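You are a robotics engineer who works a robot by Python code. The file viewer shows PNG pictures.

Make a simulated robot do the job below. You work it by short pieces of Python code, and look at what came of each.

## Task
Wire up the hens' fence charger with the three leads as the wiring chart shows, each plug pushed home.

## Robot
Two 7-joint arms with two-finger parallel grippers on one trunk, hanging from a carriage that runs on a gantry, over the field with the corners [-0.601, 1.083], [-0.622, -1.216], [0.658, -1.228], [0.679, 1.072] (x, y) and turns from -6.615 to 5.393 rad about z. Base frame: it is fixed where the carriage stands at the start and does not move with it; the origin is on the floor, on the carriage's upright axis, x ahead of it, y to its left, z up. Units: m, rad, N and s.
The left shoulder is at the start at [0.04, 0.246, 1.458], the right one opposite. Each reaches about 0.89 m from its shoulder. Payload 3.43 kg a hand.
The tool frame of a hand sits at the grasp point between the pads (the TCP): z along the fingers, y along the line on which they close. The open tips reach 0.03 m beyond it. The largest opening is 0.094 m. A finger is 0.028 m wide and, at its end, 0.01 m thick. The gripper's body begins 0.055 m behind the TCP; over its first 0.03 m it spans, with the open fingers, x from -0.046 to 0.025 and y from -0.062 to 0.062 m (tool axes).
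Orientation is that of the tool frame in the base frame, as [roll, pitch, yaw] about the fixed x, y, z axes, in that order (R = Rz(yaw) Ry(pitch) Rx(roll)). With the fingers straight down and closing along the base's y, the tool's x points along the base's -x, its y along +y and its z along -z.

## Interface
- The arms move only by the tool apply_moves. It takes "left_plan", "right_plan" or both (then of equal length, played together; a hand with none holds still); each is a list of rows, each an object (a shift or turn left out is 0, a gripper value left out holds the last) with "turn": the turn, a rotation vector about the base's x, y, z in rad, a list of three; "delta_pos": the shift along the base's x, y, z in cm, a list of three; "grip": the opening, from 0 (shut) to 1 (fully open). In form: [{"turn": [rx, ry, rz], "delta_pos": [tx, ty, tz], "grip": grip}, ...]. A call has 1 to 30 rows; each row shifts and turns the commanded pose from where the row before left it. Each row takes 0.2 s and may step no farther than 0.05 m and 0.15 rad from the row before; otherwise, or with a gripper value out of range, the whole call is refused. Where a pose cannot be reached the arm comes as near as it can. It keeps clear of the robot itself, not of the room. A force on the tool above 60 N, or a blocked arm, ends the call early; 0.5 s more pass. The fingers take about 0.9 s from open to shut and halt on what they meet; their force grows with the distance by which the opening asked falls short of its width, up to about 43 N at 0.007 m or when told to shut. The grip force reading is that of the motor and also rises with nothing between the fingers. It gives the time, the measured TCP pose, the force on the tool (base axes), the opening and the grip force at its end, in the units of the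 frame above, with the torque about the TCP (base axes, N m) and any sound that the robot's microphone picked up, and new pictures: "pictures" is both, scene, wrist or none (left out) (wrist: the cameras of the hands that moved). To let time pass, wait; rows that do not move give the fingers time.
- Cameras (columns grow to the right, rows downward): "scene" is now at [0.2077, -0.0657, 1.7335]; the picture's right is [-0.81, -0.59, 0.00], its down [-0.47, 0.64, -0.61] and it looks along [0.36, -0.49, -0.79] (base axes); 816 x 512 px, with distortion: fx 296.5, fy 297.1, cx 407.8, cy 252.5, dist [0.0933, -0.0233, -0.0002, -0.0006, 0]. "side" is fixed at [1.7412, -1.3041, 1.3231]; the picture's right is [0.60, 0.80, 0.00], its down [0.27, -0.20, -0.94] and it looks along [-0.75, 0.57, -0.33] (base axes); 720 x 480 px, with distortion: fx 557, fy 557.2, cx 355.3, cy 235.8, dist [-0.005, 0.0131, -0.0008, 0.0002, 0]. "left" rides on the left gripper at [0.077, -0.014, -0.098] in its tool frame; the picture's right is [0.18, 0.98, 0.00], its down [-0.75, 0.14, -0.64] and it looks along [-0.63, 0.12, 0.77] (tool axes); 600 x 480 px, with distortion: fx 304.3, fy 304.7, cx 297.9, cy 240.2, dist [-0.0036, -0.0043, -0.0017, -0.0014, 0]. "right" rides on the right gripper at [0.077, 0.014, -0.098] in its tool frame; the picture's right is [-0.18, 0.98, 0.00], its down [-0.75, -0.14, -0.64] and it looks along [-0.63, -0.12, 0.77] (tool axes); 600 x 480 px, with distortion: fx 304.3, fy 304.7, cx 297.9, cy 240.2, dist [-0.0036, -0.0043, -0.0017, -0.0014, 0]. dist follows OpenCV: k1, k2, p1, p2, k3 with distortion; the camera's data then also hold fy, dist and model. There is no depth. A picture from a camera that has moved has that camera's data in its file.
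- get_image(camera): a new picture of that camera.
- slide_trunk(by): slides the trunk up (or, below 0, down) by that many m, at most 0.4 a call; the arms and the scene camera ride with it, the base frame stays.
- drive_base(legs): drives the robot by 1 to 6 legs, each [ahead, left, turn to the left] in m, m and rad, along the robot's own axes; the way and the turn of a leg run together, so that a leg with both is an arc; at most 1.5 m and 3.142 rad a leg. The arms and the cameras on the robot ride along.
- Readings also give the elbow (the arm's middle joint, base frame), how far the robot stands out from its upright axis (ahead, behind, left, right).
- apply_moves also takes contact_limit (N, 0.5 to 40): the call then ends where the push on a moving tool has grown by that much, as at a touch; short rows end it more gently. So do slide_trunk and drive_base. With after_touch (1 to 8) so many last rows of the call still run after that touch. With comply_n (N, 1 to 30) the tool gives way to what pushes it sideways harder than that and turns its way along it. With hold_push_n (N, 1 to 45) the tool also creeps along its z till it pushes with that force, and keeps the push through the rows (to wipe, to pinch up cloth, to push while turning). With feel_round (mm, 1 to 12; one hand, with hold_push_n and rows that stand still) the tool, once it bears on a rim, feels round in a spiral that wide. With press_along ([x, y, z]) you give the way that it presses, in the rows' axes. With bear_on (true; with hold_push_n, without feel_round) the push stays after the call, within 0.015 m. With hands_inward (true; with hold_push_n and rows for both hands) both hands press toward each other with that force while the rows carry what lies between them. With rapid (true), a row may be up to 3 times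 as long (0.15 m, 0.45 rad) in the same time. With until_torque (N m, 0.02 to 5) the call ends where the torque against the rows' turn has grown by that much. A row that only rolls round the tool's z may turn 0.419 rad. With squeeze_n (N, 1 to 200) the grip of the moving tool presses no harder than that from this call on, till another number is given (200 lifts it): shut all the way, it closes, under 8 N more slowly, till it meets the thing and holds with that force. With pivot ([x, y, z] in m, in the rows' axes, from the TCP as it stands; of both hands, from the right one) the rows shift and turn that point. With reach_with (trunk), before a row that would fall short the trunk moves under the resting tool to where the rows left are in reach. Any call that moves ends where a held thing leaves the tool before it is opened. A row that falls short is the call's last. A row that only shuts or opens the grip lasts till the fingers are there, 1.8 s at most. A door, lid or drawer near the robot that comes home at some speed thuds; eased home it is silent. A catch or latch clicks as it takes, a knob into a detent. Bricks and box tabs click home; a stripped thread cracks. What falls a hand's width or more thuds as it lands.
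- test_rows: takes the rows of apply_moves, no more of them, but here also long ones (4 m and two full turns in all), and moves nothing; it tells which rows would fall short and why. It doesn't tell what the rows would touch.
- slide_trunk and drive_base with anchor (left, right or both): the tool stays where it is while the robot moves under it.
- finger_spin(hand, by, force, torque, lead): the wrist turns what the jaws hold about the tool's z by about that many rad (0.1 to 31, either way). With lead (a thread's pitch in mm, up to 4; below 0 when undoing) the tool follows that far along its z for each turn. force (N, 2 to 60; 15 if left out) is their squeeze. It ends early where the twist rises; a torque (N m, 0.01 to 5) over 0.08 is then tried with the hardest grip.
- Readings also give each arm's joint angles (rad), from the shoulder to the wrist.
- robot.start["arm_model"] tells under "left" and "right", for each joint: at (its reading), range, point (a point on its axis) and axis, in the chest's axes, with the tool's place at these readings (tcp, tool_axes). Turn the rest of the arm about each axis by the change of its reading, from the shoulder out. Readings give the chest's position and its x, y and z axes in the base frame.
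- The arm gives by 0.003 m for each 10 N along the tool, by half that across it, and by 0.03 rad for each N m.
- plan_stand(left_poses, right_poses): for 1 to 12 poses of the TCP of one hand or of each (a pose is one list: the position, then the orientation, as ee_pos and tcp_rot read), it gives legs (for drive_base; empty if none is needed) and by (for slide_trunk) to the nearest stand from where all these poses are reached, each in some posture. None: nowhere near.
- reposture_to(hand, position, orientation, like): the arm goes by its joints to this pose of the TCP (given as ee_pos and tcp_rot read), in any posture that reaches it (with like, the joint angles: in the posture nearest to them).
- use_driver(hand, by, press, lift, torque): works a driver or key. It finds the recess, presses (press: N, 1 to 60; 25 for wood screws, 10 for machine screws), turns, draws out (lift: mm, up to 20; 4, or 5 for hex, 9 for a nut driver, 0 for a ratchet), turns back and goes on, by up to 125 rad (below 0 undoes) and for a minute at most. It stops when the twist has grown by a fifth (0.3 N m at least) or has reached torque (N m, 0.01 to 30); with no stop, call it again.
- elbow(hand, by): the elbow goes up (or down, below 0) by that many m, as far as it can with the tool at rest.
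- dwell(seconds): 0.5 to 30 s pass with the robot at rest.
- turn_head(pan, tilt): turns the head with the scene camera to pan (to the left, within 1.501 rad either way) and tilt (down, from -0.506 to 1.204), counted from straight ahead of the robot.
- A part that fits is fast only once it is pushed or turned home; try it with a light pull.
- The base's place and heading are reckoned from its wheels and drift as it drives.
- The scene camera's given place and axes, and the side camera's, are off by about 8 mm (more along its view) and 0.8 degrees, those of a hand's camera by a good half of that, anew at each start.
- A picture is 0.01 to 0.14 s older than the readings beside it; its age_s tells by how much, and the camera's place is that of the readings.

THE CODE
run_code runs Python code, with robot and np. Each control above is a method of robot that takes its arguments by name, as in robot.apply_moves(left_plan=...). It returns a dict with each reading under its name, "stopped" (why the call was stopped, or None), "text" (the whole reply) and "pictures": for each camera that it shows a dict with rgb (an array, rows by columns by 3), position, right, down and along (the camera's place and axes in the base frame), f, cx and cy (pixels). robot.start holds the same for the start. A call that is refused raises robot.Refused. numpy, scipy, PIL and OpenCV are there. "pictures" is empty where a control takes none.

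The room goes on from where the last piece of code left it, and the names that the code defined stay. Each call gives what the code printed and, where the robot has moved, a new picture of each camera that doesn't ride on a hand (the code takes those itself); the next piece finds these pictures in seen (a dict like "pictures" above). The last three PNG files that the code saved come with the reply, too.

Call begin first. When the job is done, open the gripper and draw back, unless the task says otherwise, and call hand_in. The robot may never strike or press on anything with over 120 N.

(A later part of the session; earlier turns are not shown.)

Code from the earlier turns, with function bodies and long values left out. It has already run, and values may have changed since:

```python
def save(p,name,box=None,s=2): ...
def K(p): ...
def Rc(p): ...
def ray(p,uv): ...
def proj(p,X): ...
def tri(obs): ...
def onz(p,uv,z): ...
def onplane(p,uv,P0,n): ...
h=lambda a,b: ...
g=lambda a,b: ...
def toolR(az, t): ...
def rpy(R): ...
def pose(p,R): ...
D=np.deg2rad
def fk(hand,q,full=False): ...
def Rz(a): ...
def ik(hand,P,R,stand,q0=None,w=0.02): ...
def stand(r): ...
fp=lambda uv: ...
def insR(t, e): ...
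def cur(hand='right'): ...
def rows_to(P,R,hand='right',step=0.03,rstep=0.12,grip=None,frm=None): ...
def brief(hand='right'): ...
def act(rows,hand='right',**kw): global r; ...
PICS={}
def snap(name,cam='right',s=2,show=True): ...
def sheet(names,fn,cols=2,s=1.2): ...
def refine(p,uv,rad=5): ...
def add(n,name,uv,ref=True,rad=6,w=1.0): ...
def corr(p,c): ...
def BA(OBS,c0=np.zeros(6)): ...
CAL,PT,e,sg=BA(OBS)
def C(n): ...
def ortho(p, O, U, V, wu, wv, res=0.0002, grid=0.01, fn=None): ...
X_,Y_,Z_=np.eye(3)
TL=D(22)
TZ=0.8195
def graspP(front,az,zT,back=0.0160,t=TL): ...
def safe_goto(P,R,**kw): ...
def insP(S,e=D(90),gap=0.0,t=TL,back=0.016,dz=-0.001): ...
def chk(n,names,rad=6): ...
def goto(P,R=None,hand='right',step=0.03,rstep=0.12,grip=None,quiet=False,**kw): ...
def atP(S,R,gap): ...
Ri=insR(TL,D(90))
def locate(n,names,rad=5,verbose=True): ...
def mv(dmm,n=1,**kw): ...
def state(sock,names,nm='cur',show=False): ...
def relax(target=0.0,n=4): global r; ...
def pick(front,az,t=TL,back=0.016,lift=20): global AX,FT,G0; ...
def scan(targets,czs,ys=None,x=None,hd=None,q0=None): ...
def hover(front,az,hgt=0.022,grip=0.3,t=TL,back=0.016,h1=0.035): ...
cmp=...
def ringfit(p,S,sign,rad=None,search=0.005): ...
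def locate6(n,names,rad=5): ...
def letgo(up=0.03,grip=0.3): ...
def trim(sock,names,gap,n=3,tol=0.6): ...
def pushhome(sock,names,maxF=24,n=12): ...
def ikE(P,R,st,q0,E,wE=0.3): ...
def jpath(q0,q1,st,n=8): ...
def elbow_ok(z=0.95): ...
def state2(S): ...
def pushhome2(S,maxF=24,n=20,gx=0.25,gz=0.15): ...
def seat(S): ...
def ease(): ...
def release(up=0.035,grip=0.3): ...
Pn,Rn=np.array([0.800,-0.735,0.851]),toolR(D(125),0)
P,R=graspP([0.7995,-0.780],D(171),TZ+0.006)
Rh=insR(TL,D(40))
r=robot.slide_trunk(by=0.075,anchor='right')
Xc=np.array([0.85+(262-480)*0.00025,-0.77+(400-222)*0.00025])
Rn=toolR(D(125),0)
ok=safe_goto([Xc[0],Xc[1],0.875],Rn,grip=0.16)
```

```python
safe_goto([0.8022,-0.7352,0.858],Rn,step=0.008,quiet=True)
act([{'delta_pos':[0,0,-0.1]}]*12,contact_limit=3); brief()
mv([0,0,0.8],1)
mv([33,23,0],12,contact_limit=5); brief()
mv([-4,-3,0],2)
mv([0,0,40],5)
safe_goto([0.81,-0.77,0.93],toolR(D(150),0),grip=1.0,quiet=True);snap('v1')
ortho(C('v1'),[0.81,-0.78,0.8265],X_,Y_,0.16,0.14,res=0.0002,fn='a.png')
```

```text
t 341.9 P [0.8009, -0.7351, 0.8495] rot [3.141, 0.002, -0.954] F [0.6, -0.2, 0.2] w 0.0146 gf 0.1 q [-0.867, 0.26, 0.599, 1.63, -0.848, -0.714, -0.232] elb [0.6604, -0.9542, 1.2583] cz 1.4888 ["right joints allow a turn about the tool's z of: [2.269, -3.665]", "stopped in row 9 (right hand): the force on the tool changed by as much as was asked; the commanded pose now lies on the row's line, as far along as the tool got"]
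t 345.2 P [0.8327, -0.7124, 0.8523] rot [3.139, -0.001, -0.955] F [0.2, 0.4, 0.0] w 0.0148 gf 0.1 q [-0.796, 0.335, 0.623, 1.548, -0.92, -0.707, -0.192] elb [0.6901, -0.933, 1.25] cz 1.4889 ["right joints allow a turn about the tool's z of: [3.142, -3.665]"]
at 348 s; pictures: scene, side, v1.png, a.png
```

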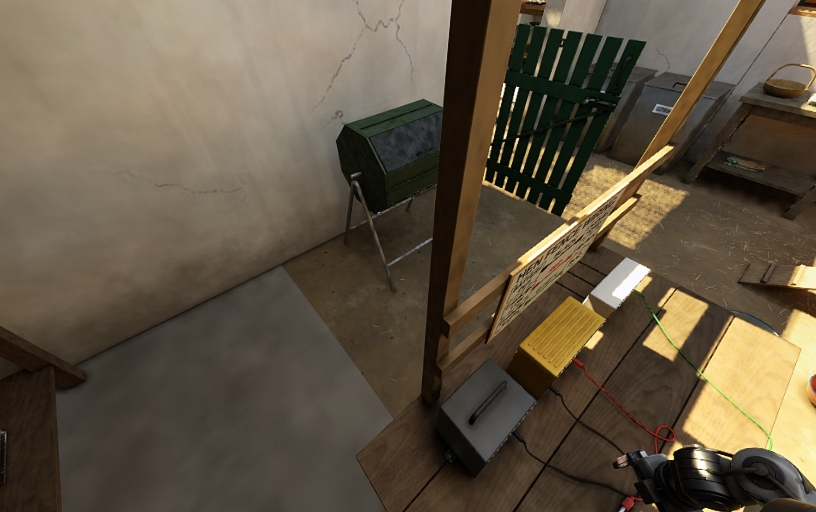

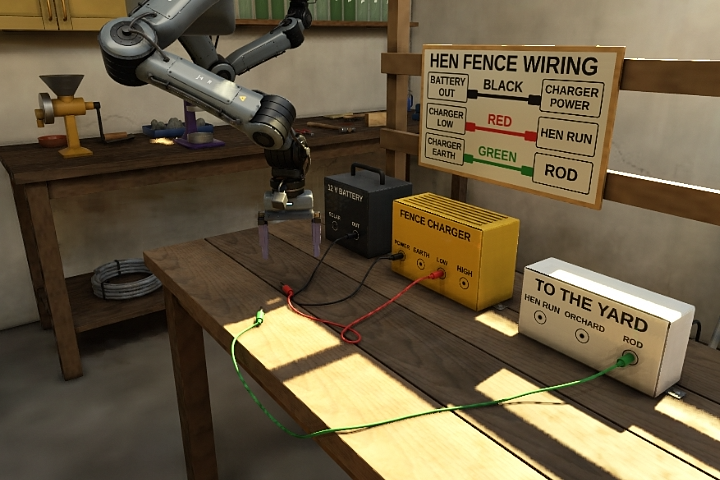

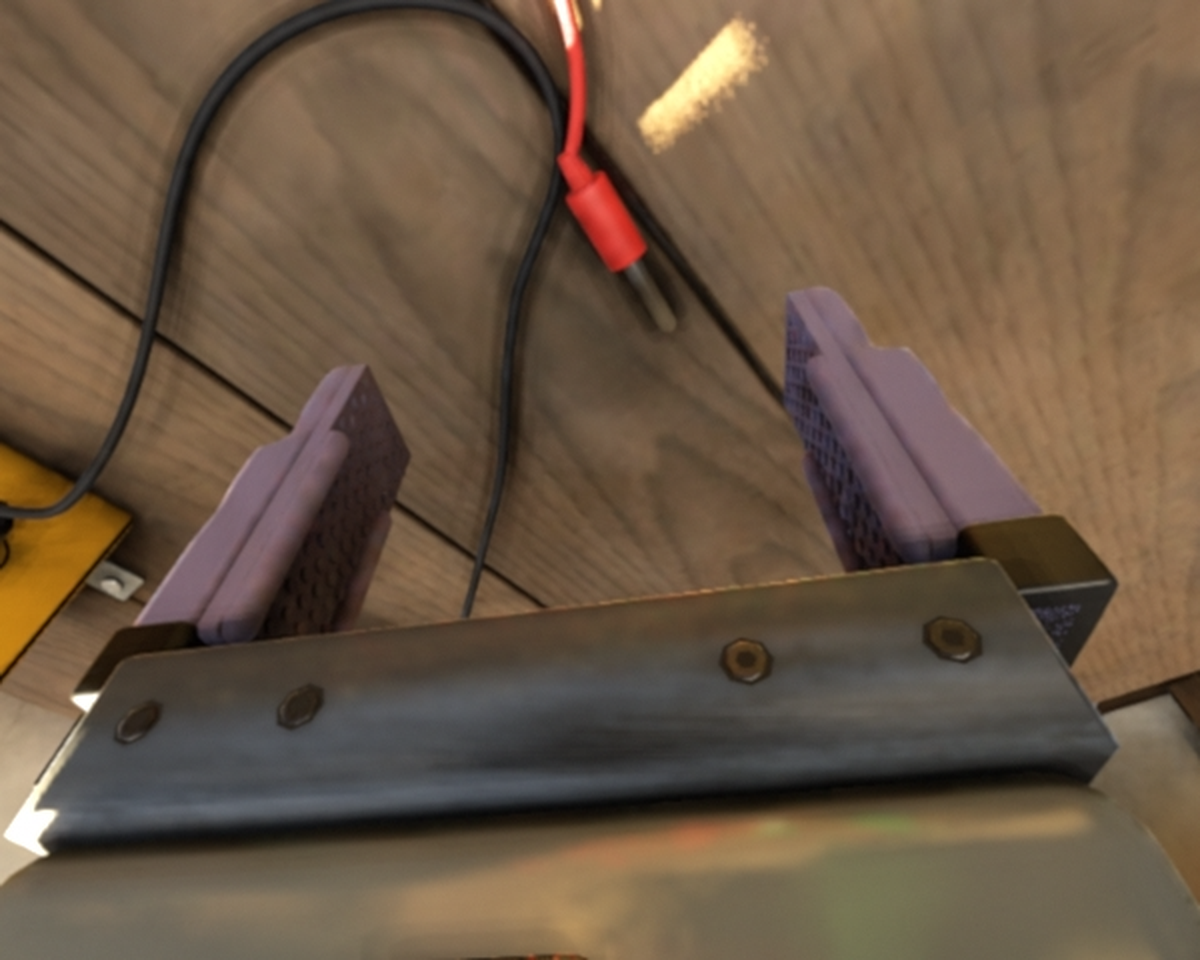

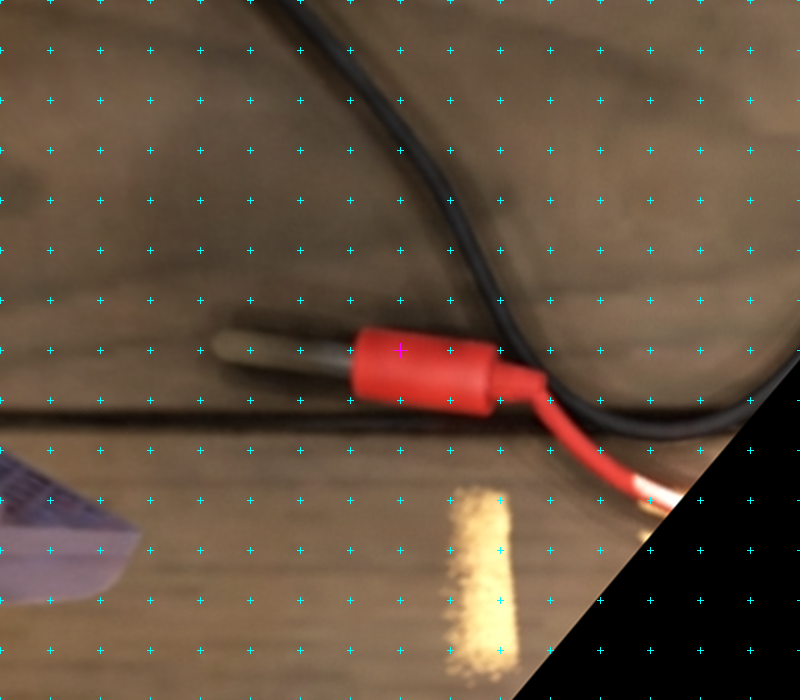

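```python
Rn=toolR(D(121),0)
safe_goto([0.8165,-0.7455,0.88],Rn,grip=0.16,quiet=True)
safe_goto([0.8165,-0.7455,0.857],Rn,step=0.008,quiet=True)
act([{'delta_pos':[0,0,-0.1]}]*12,contact_limit=3); brief()
act([{'grip':0.0}],squeeze_n=6); brief()
mv([0,0,8],2)
mv([42,32,0],10,contact_limit=4); brief()
snap('n1')
```

```text
t 353.2 P [0.8182, -0.7445, 0.8496] rot [-3.139, -0.002, -1.03] F [-1.0, 0.2, 0.0] w 0.0152 gf 0.4 q [-0.771, 0.134, 0.785, 1.581, -0.93, -0.799, -0.346] elb [0.6237, -0.9433, 1.2332] cz 1.4888 ["right joints allow a turn about the tool's z of: [2.094, -3.665]", "stopped in row 10 (right hand): the force on the tool changed by as much as was asked; the commanded pose now lies on the row's line, as far along as the tool got"]
t 356.7 P [0.8184, -0.7445, 0.8496] rot [-3.139, -0.002, -1.03] F [-0.7, 0.8, -0.5] w 0.0024 gf 42.6 q [-0.771, 0.134, 0.785, 1.583, -0.929, -0.799, -0.346] elb [0.6237, -0.9433, 1.2332] cz 1.4888 ["right joints allow a turn about the tool's z of: [2.094, -3.665]"]
t 361.0 P [0.8585, -0.7131, 0.8581] rot [-3.139, -0.002, -1.03] F [-0.1, -0.4, -0.1] w 0.0036 gf 8.7 q [-0.688, 0.243, 0.817, 1.494, -1.025, -0.813, -0.278] elb [0.6615, -0.9141, 1.228] cz 1.4888 ["right joints allow a turn about the tool's z of: [6.283, -3.84]"]
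at 361 s; pictures: scene, side, n1.png
```

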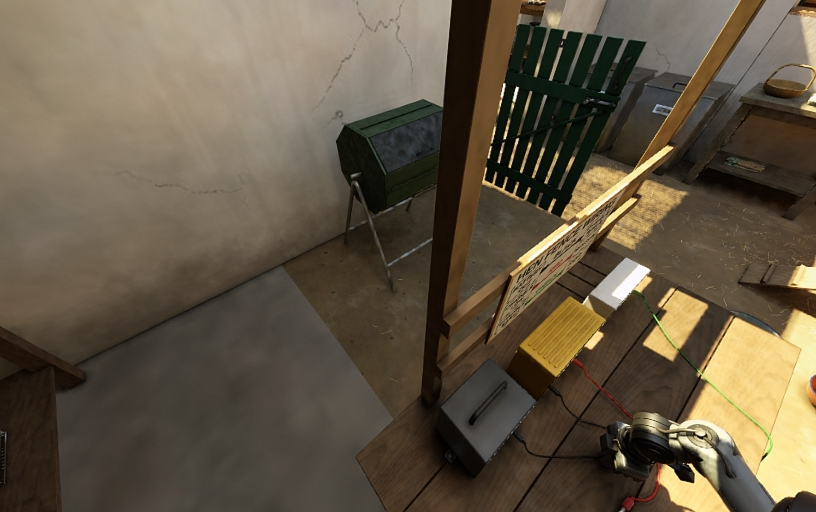

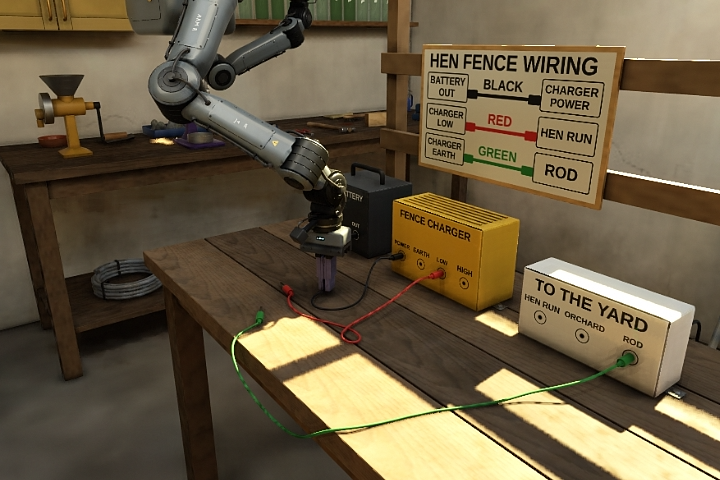

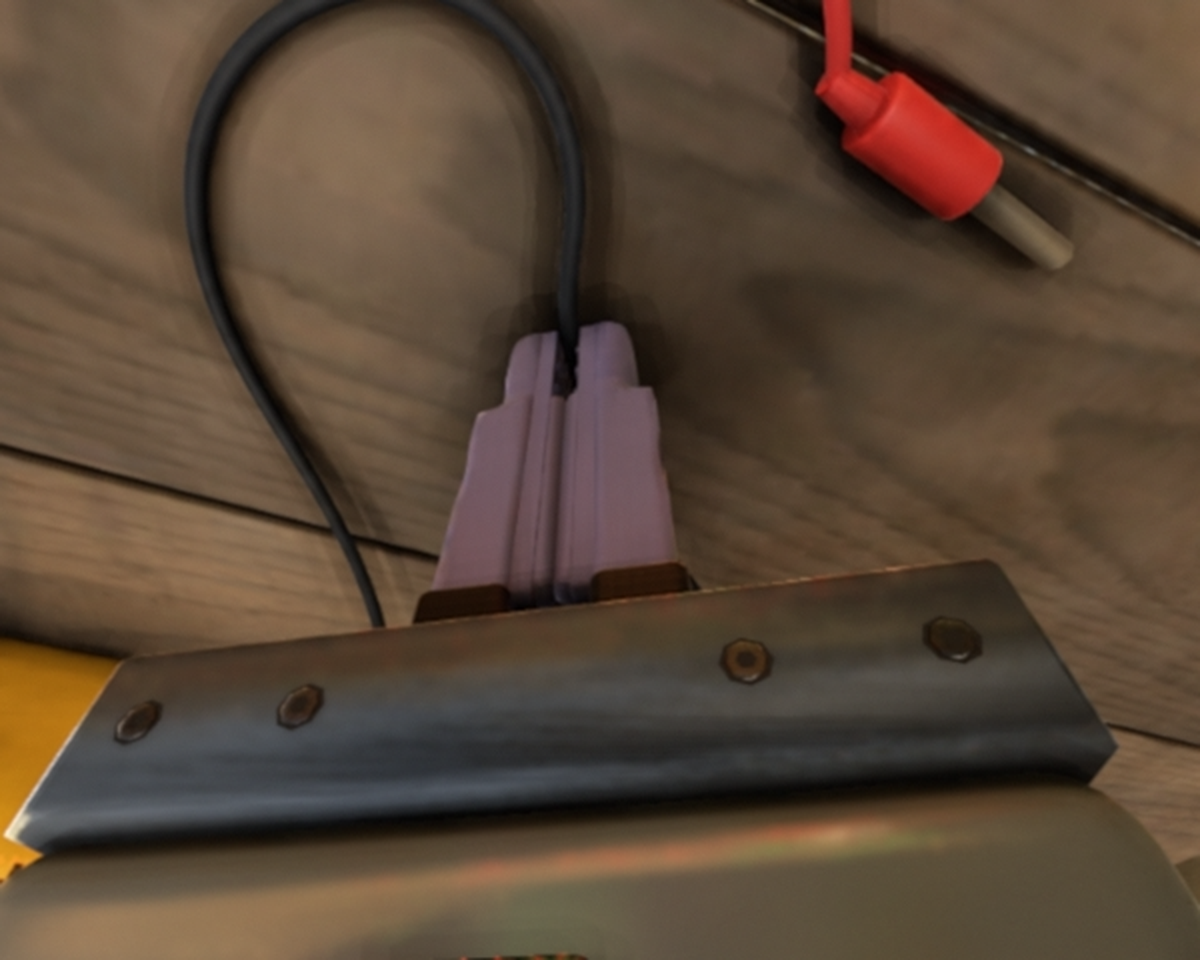

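```python
mv([0,0,-6],3,contact_limit=3)
act([{'grip':0.2}],squeeze_n=200)
mv([0,0,35],5)
safe_goto([0.81,-0.78,0.93],toolR(D(165),0),grip=1.0,quiet=True);snap('v1')
ortho(C('v1'),[0.81,-0.78,0.8265],X_,Y_,0.16,0.14,res=0.0002,fn='a.png')
```

```text
at 367 s; pictures: scene, side, v1.png, a.png
```

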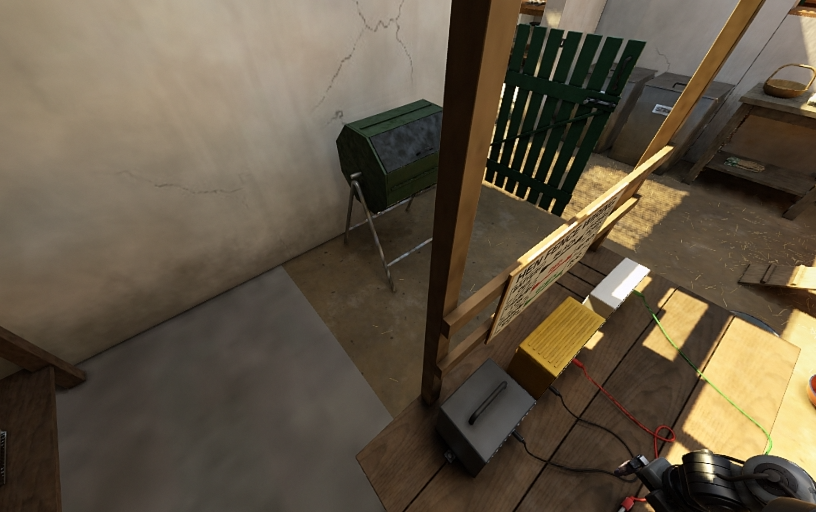

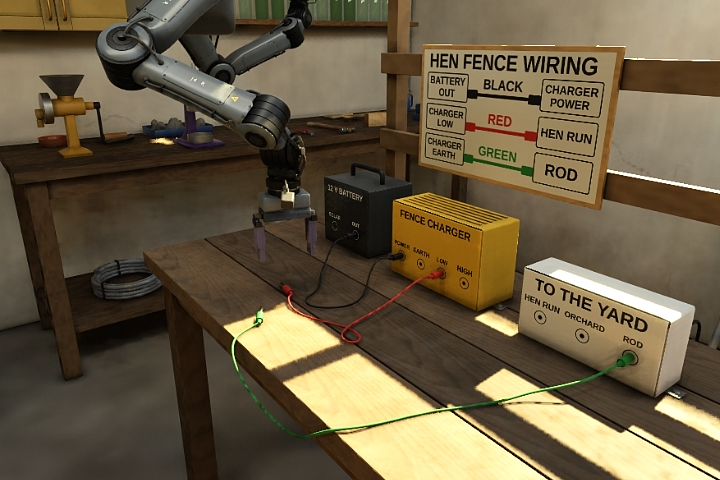

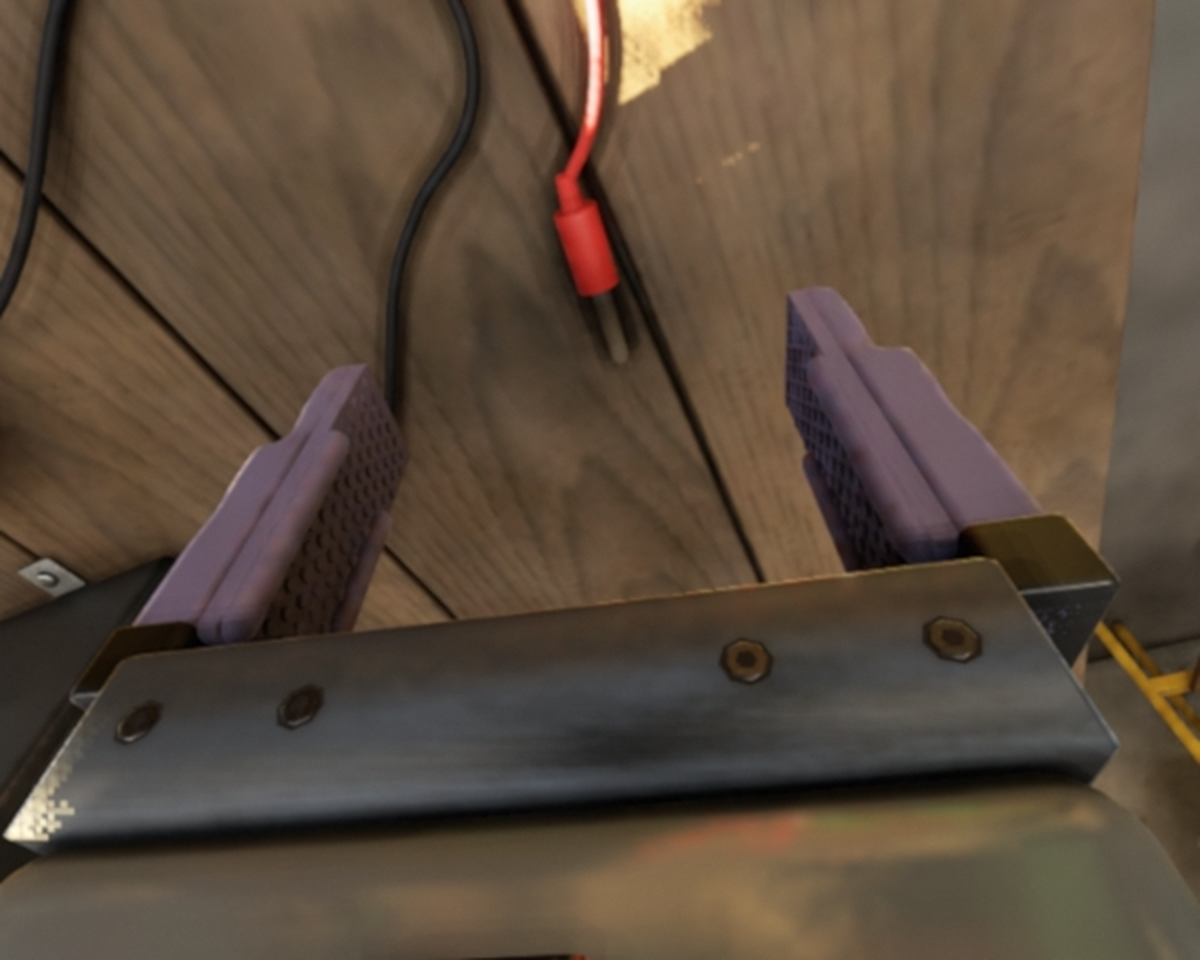

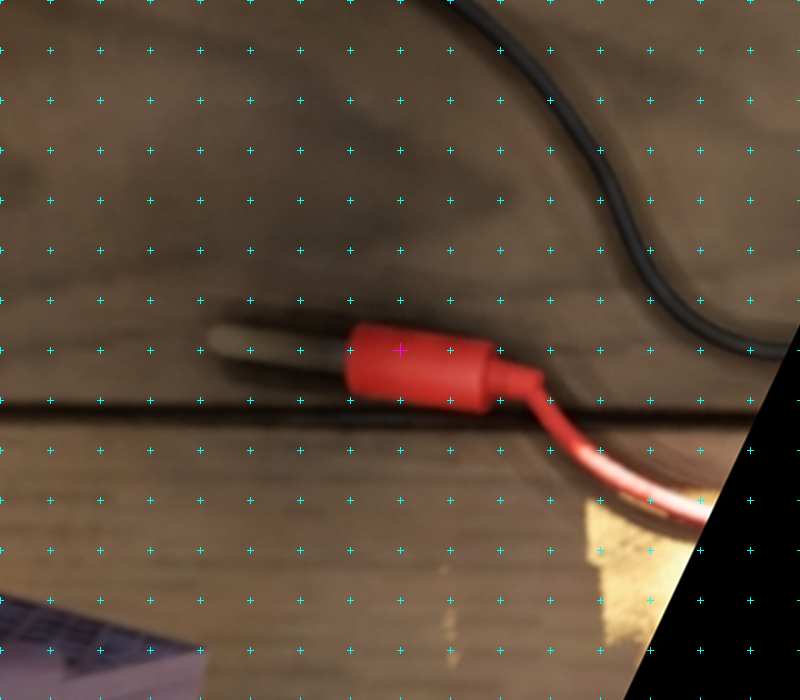

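```python
F,AZ=[0.8012,-0.7820],D(172.4)
hover(F,AZ)
```

```text
t 368.9 P [0.8284, -0.7851, 0.8741] rot [3.132, 0.384, -0.135] F [0.1, -0.1, 0.2] w 0.0284 gf 0.1 q [-0.85, 0.483, 0.705, 1.267, -1.302, -0.283, -1.0] elb [0.7342, -0.9284, 1.2807] cz 1.489 ["right joints allow a turn about the tool's z of: [4.014, -2.793]"]
   err 0.0013 0.009
at 369 s; pictures: scene, side, hv.png
```

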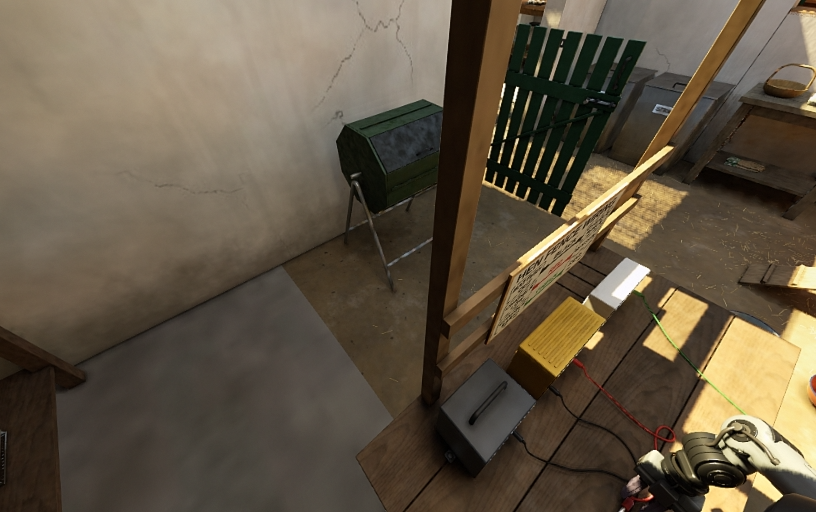

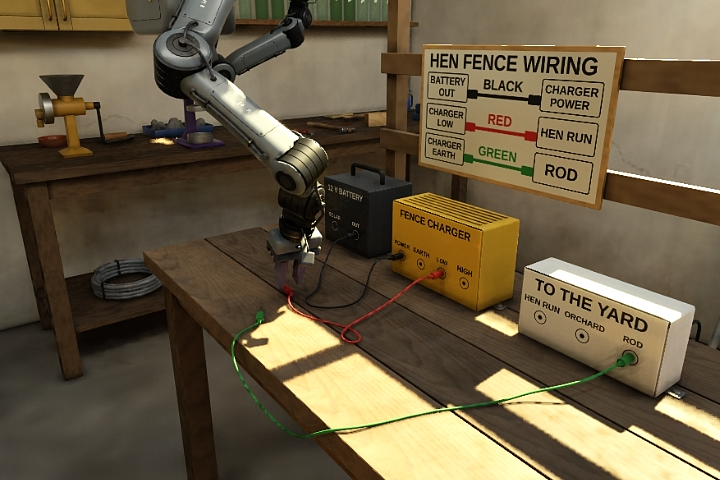

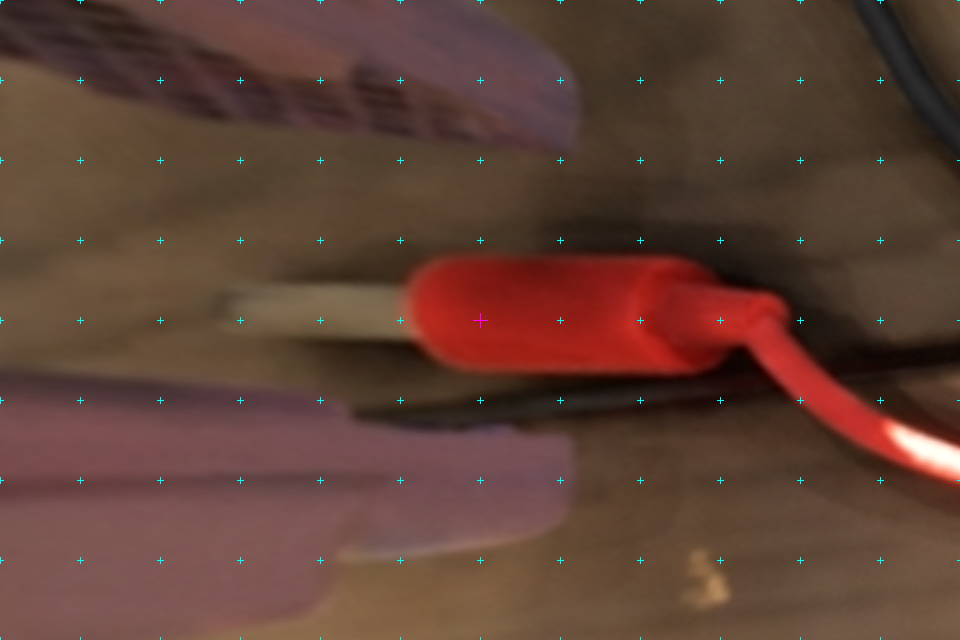

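```python
F=[0.7995,-0.7811]
if pick(F,AZ,lift=30):
    save(PICS['g1'],'g1.png');cmp('ref1','g1',gain=1.3)
```

```text
t 372.2 P [0.8281, -0.7846, 0.854] rot [-3.14, 0.378, -0.131] F [0.5, -0.3, 0.6] w 0.0284 gf 0.0 q [-0.812, 0.485, 0.661, 1.194, -1.248, -0.276, -1.056] elb [0.7339, -0.9199, 1.2723] cz 1.4889 ["right joints allow a turn about the tool's z of: [4.189, -2.793]", "stopped in row 11 (right hand): the force on the tool changed by as much as was asked; the commanded pose now lies on the row's line, as far along as the tool got"]
t 375.3 P [0.8263, -0.7838, 0.8531] rot [-3.139, 0.384, -0.129] F [-0.2, 0.8, -0.1] w 0.0122 gf 40.8 q [-0.808, 0.489, 0.66, 1.187, -1.253, -0.269, -1.059] elb [0.7317, -0.9192, 1.273] cz 1.489 ["right joints allow a turn about the tool's z of: [4.189, -2.793]"]
FT [-0.015   0.      0.0347]
t 376.6 P [0.8268, -0.7848, 0.8824] rot [-3.139, 0.384, -0.129] F [1.0, 0.3, -0.4] w 0.0122 gf 41.1 q [-0.881, 0.476, 0.719, 1.316, -1.306, -0.267, -0.981] elb [0.7304, -0.9367, 1.2861] cz 1.489 ["right joints allow a turn about the tool's z of: [4.014, -2.269]"]
at 377 s; pictures: scene, side, g1.png, cmp.png
```

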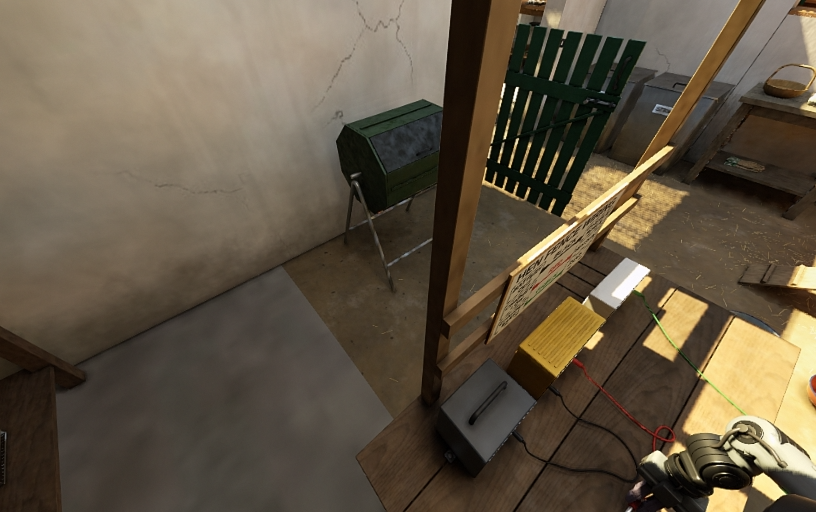

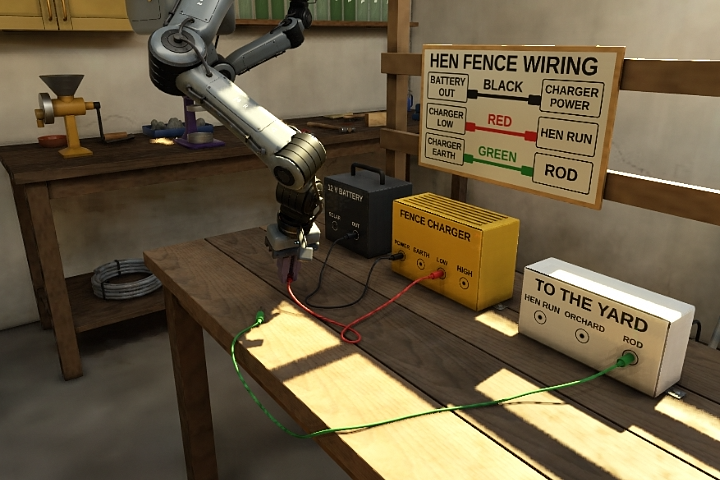

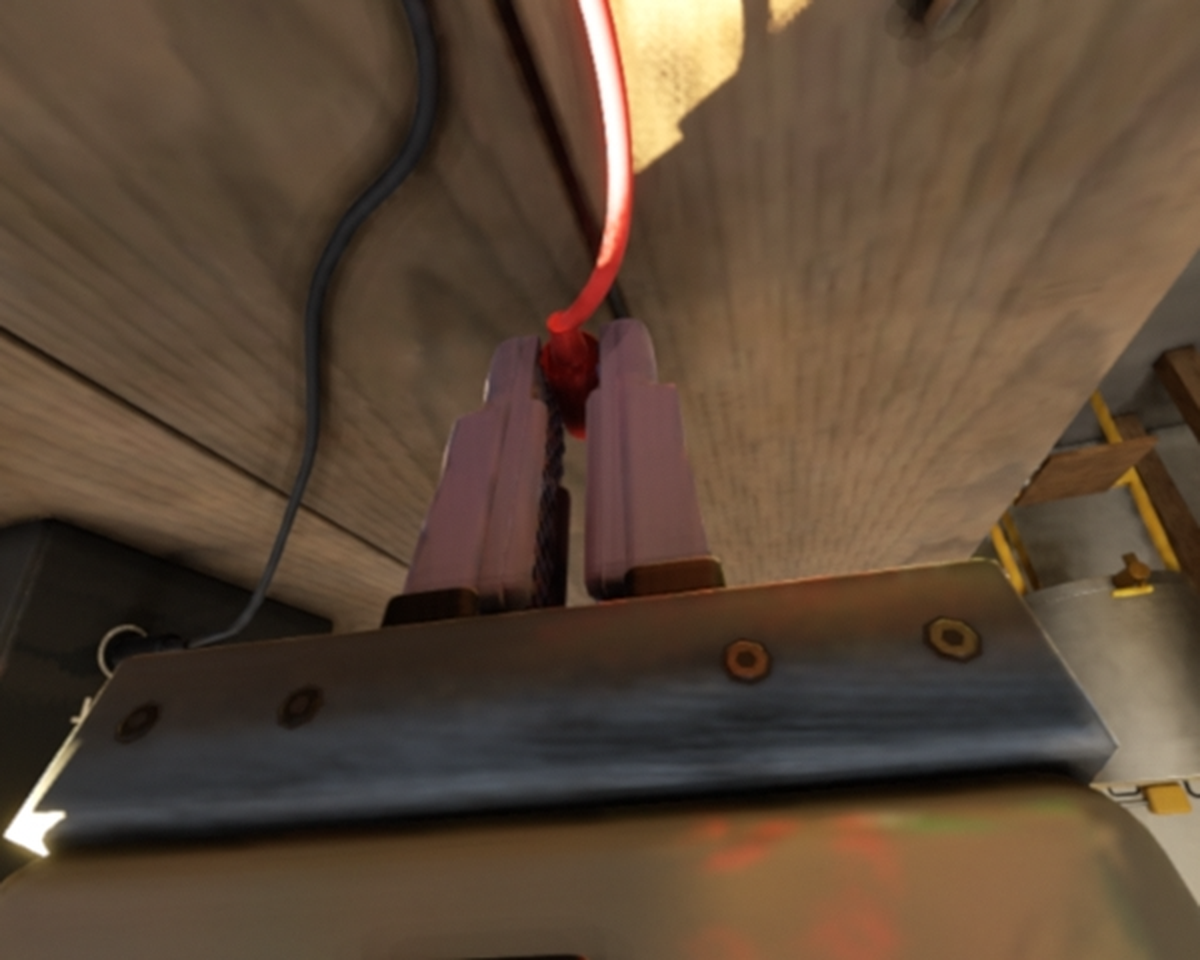

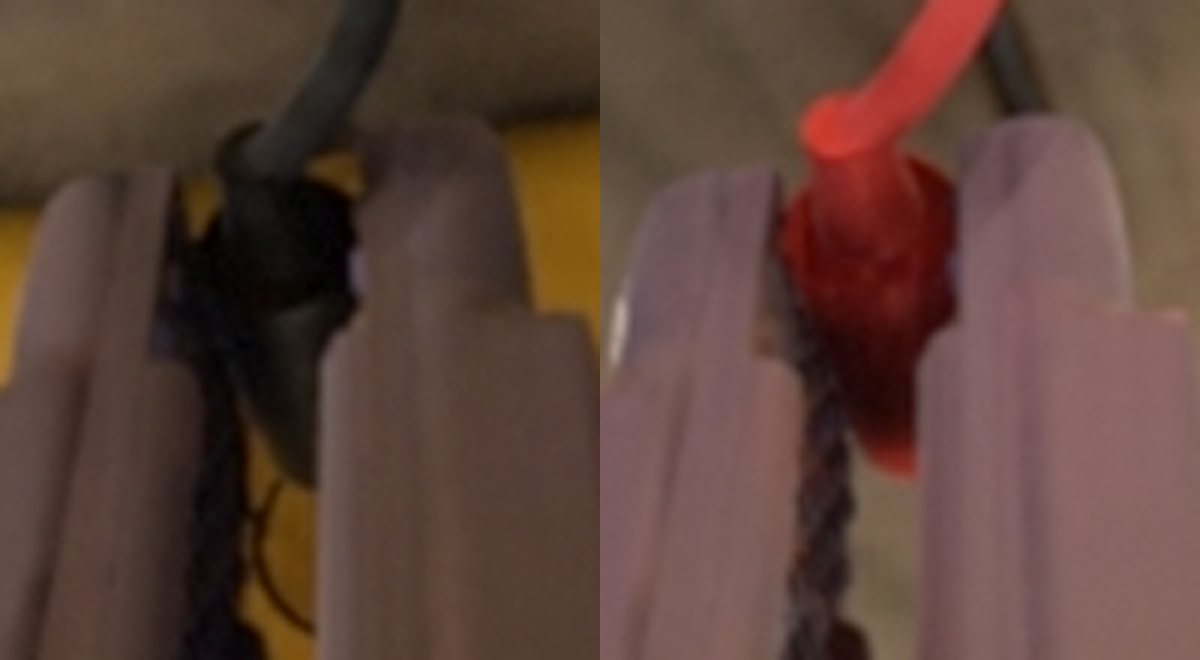

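```python
FT=np.array([-0.0135,0.0013,0.0356])
ok=safe_goto([0.90,-0.76,0.95],toolR(D(140),TL),step=0.012)
if ok: ok=safe_goto([1.02,-0.73,0.98],insR(TL,D(80)),step=0.012)
if ok:
    r=robot.slide_trunk(by=-0.09,anchor='right'); brief()
    ok=safe_goto([1.15,-0.69,0.96],insR(TL,D(50)),step=0.012)
```

```text
t 378.8 P [0.9008, -0.7593, 0.9503] rot [3.137, 0.383, -0.702] F [-0.4, -0.2, -1.4] w 0.0123 gf 42.8 q [-0.963, 0.522, 0.923, 1.36, -1.332, -0.099, -0.438] elb [0.7439, -0.9448, 1.3128] cz 1.4892 ["right joints allow a turn about the tool's z of: [3.491, -2.618]"]
   err 0.0011 0.005
t 381.4 P [1.0196, -0.729, 0.9805] rot [-2.947, 0.379, -1.498] F [0.4, -0.5, 0.3] w 0.0123 gf 42.2 q [-0.838, 0.408, 1.157, 1.391, -1.08, -0.298, 0.131] elb [0.7187, -0.9397, 1.2781] cz 1.4892 ["right joints allow a turn about the tool's z of: [3.142, -3.316]"]
   err 0.0012 0.006
t 383.4 P [1.0185, -0.7303, 0.9802] rot [-2.948, 0.376, -1.497] F [-0.3, 0.1, 0.2] w 0.0123 gf 42.9 q [-0.934, 0.417, 1.328, 1.599, -1.285, -0.3, 0.342] elb [0.7198, -0.958, 1.2151] cz 1.3991 []
t 386.4 P [1.1514, -0.6893, 0.9589] rot [-2.409, 0.295, -1.318] F [-0.3, 0.9, 0.6] w 0.0123 gf 42.9 q [-0.775, 0.475, 1.154, 1.386, -0.607, -0.356, -0.185] elb [0.7366, -0.9191, 1.1855] cz 1.3991 ["right joints allow a turn about the tool's z of: [6.283, -3.142]"]
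   err 0.0019 0.005
at 386 s; pictures: scene, side
```

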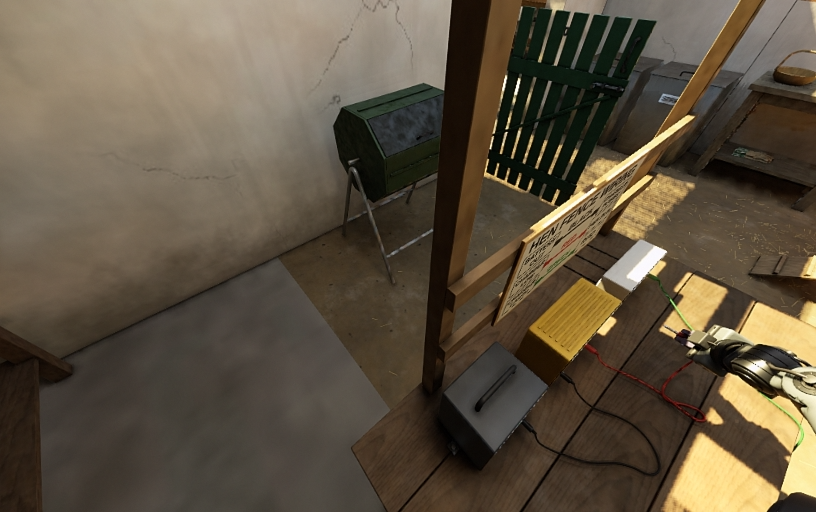

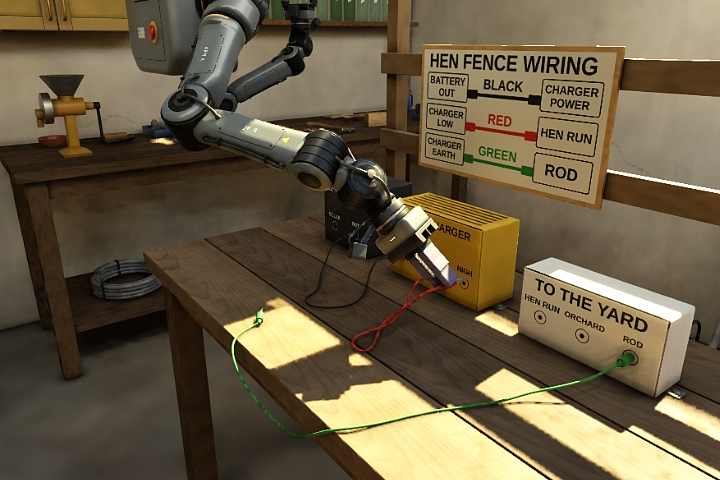

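```python
Rh=insR(TL,D(45))
r=robot.slide_trunk(by=-0.10,anchor='right'); brief()
ok=safe_goto(atP(PT['hen'],Rh,0.042)+[0.03,0,0.035],Rh,step=0.012)
e=state('hen',['hen','orch','rod'],'h1',show=True)
print(robot.test_rows(right_plan=[{'delta_pos':[-0.75,0,-0.9]}]*4+[{'delta_pos':[0,1,0]}]*6)['text'])
```

```text
t 388.4 P [1.1511, -0.6884, 0.9604] rot [-2.411, 0.294, -1.318] F [-0.7, -0.3, 0.1] w 0.0123 gf 42.5 q [-0.869, 0.504, 1.353, 1.571, -0.846, -0.449, 0.009] elb [0.7468, -0.9353, 1.1166] cz 1.3015 []
t 391.4 P [1.2624, -0.6086, 0.9245] rot [-2.317, 0.268, -1.296] F [0.1, -0.4, -0.6] w 0.0123 gf 42.4 q [-0.627, 0.85, 1.061, 1.007, -0.559, -0.323, -0.195] elb [0.8324, -0.8327, 1.13] cz 1.3014 ["right joints allow a turn about the tool's z of: [6.283, -3.491]"]
   err 0.0013 0.004
front-socket mm [ 28.6 -43.   33.8] F [0.1, -0.4, -0.6] T [0.02, -0.02, -0.01] w 0.0123 P [1.2624, -0.6086, 0.9245] shift [ 1.4  1.2 -0.   0.3  3.7 -1.1] ['hen', 'rod'] maxres 0.1 []
every row is in reach
at 391 s; pictures: scene, side, h1.png
```

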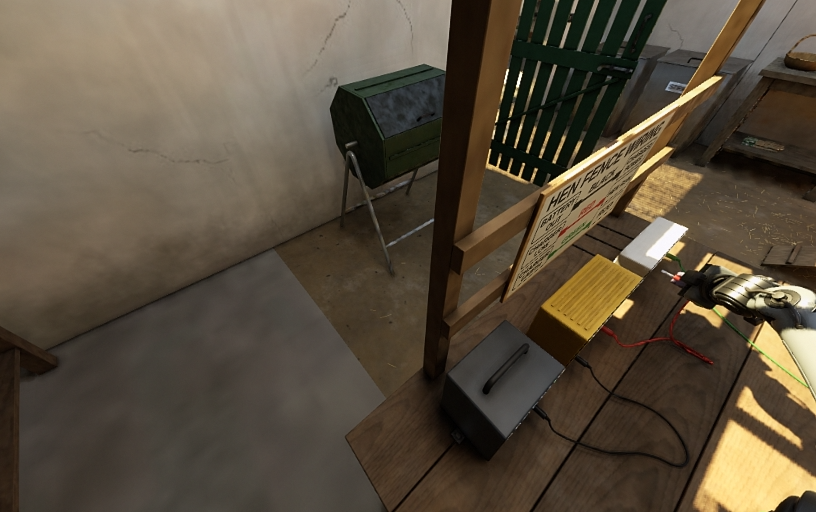

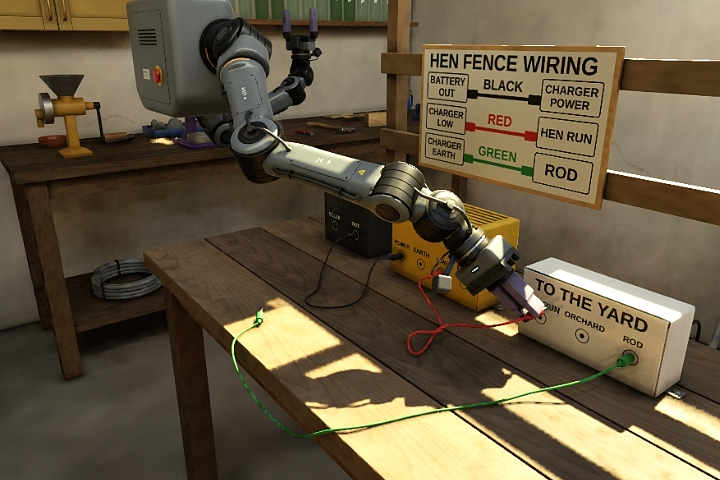

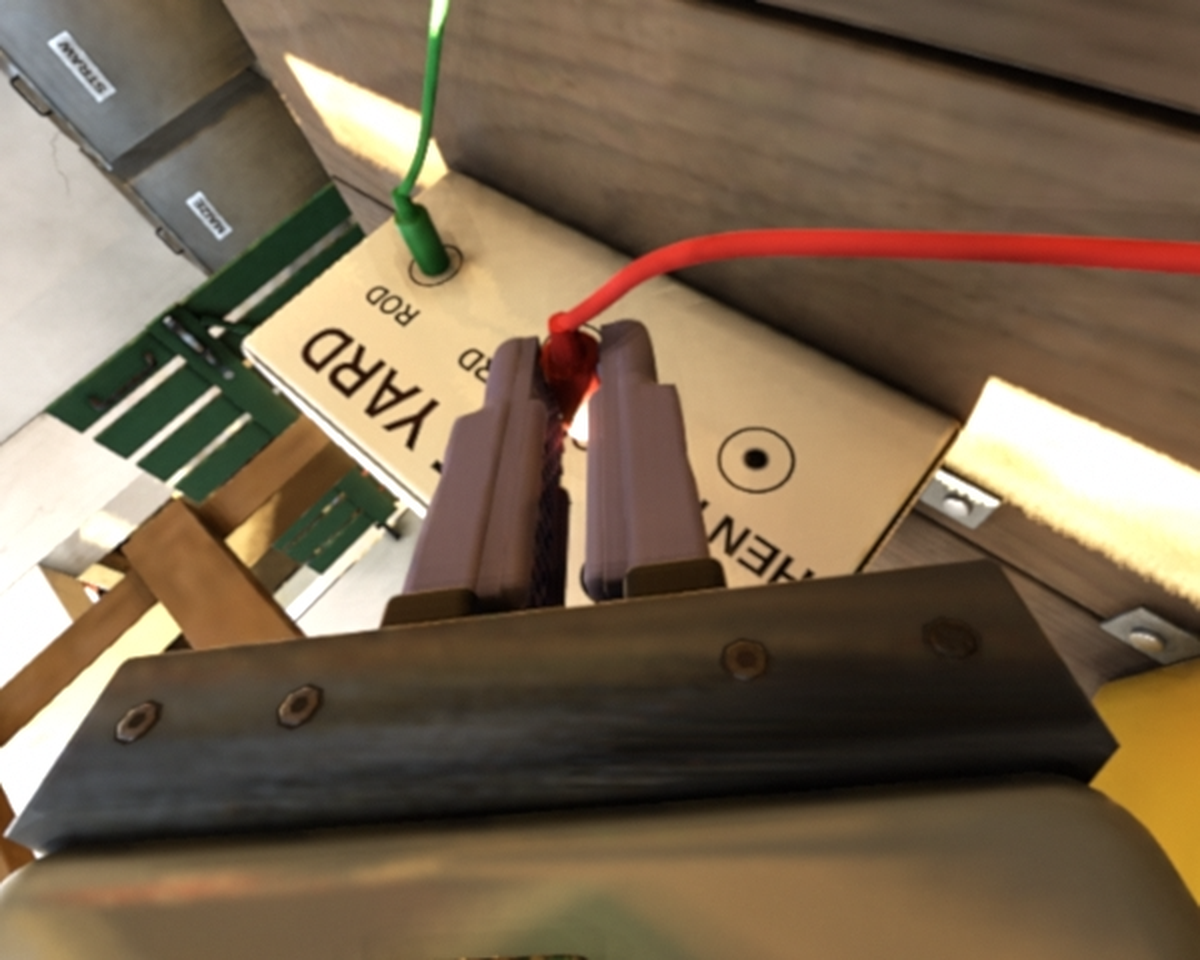

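```python
Pc,Rm=cur();S=Pc+Rm@FT-e;print(S)
S=S+[0.0005,0,-0.0005]
goto(atP(S,Rh,0.037),Rh,step=0.006,contact_limit=5,quiet=True)
state2(S);e=state('hen',['orch','rod'],'h2')
ortho(C('h2'),S,X_,Z_,0.14,0.14,res=0.0002,fn='a.png')
```

```text
[ 1.2528 -0.5398  0.8701]
front-socket mm [ -0.6 -37.7  -0.6] F [0.1, -0.1, 0.3] T [-0.03, -0.01, -0.01] w 0.0123 elb [0.8104, -0.8418, 1.1088] []
front-socket mm [  1.9 -36.3  -1. ] F [0.1, -0.1, 0.3] T [-0.03, -0.01, -0.01] w 0.0123 P [1.2339, -0.6034, 0.8897] shift [-0.8 -0.1 -0.  -0.  -0.8 -0.4] ['orch', 'rod'] maxres 0.07 []
at 394 s; pictures: scene, side, a.png
```

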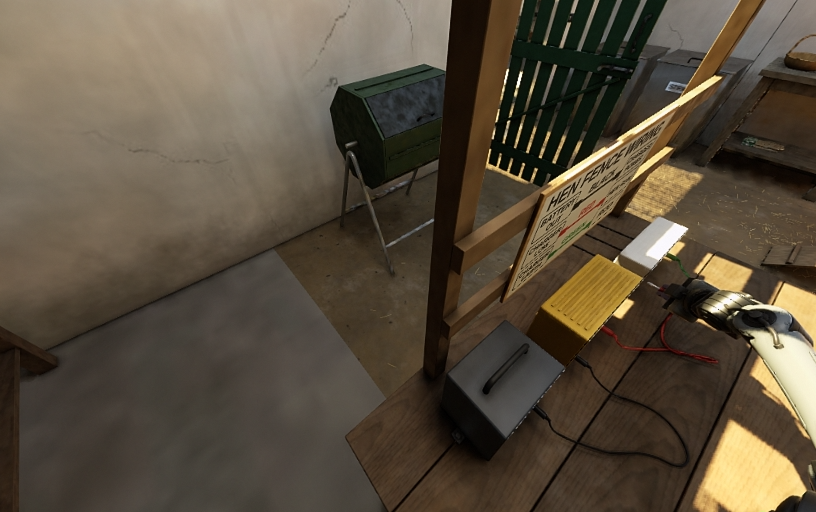

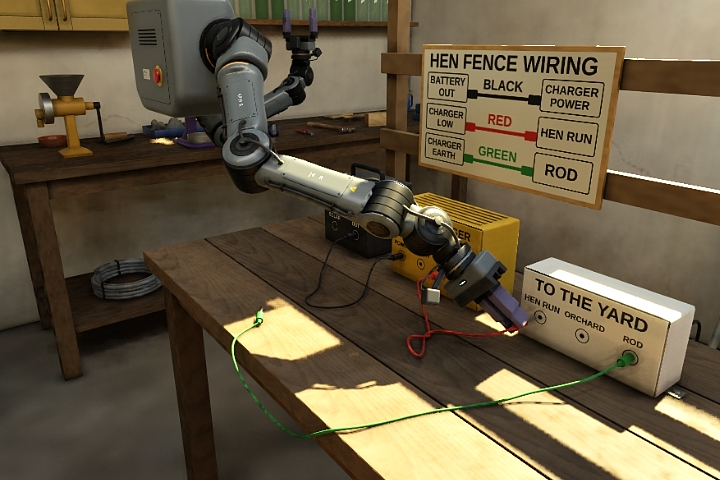

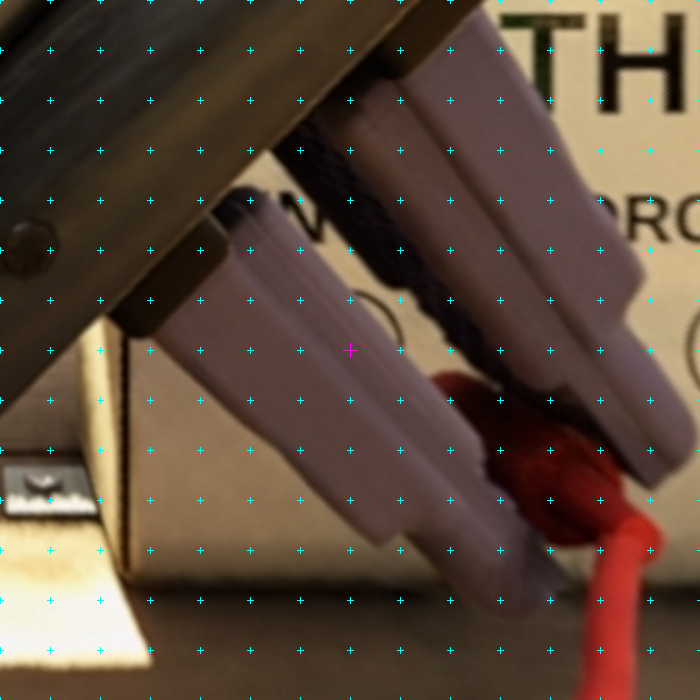

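```python
mv([-0.3,20,0.2],20,contact_limit=5); e=state2(S)
if e[1]>-0.026:
    print(pushhome2(S,gx=0.2,gz=0.2))
snap('cur')
```

```text
front-socket mm [  2.8 -23.1  -1.4] F [1.0, 0.6, -3.3] T [-0.14, 0.03, -0.04] w 0.0123 elb [0.8152, -0.8314, 1.1075] ['stopped in row 19 (right hand): the force on the tool changed by as much as was asked; the commanded']
front-socket mm [  0.4 -21.1  -1.2] F [2.9, -2.6, -2.9] T [-0.22, 0.0, -0.2] w 0.0123 elb [0.8167, -0.8328, 1.1059] []
front-socket mm [  0.7 -16.3  -1.5] F [2.0, -2.5, -2.9] T [-0.17, -0.01, -0.19] w 0.0123 elb [0.8164, -0.826, 1.1058] []
front-socket mm [  1.5 -11.8  -1.8] F [-0.1, -2.5, -1.0] T [-0.06, 0.0, -0.08] w 0.0123 elb [0.8194, -0.8277, 1.1064] []
front-socket mm [ 1.2 -9.7 -1.7] F [0.2, -5.1, 0.5] T [-0.06, -0.03, -0.09] w 0.0123 elb [0.8189, -0.825, 1.1055] []
front-socket mm [ 1.1 -8.3 -2.6] F [-0.5, -7.7, 2.8] T [-0.09, 0.01, -0.13] w 0.0123 elb [0.8205, -0.8202, 1.1064] []
front-socket mm [ 1.6 -7.4 -1.8] F [-1.7, -11.1, 1.9] T [-0.11, 0.0, -0.1] w 0.0123 elb [0.8199, -0.8215, 1.1064] []
front-socket mm [ 1.5 -2.4 -1. ] F [0.5, -8.3, -0.7] T [-0.15, 0.01, -0.22] w 0.0123 elb [0.8179, -0.8175, 1.1048] []
front-socket mm [ 1.2 -2.8 -1. ] F [1.0, -9.6, 0.1] T [-0.15, -0.05, -0.21] w 0.0123 elb [0.8202, -0.817, 1.1043] []
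front-socket mm [ 1.1  1.6 -1.2] F [1.3, -8.3, -0.1] T [-0.11, -0.06, -0.2] w 0.0123 elb [0.8163, -0.818, 1.1035] []
front-socket mm [ 1.3  2.2 -1.6] F [1.4, -8.3, 1.5] T [-0.1, -0.04, -0.18] w 0.0123 elb [0.819, -0.8162, 1.1044] ['heard: snap']
True
at 409 s; pictures: scene, side, cur.png
```

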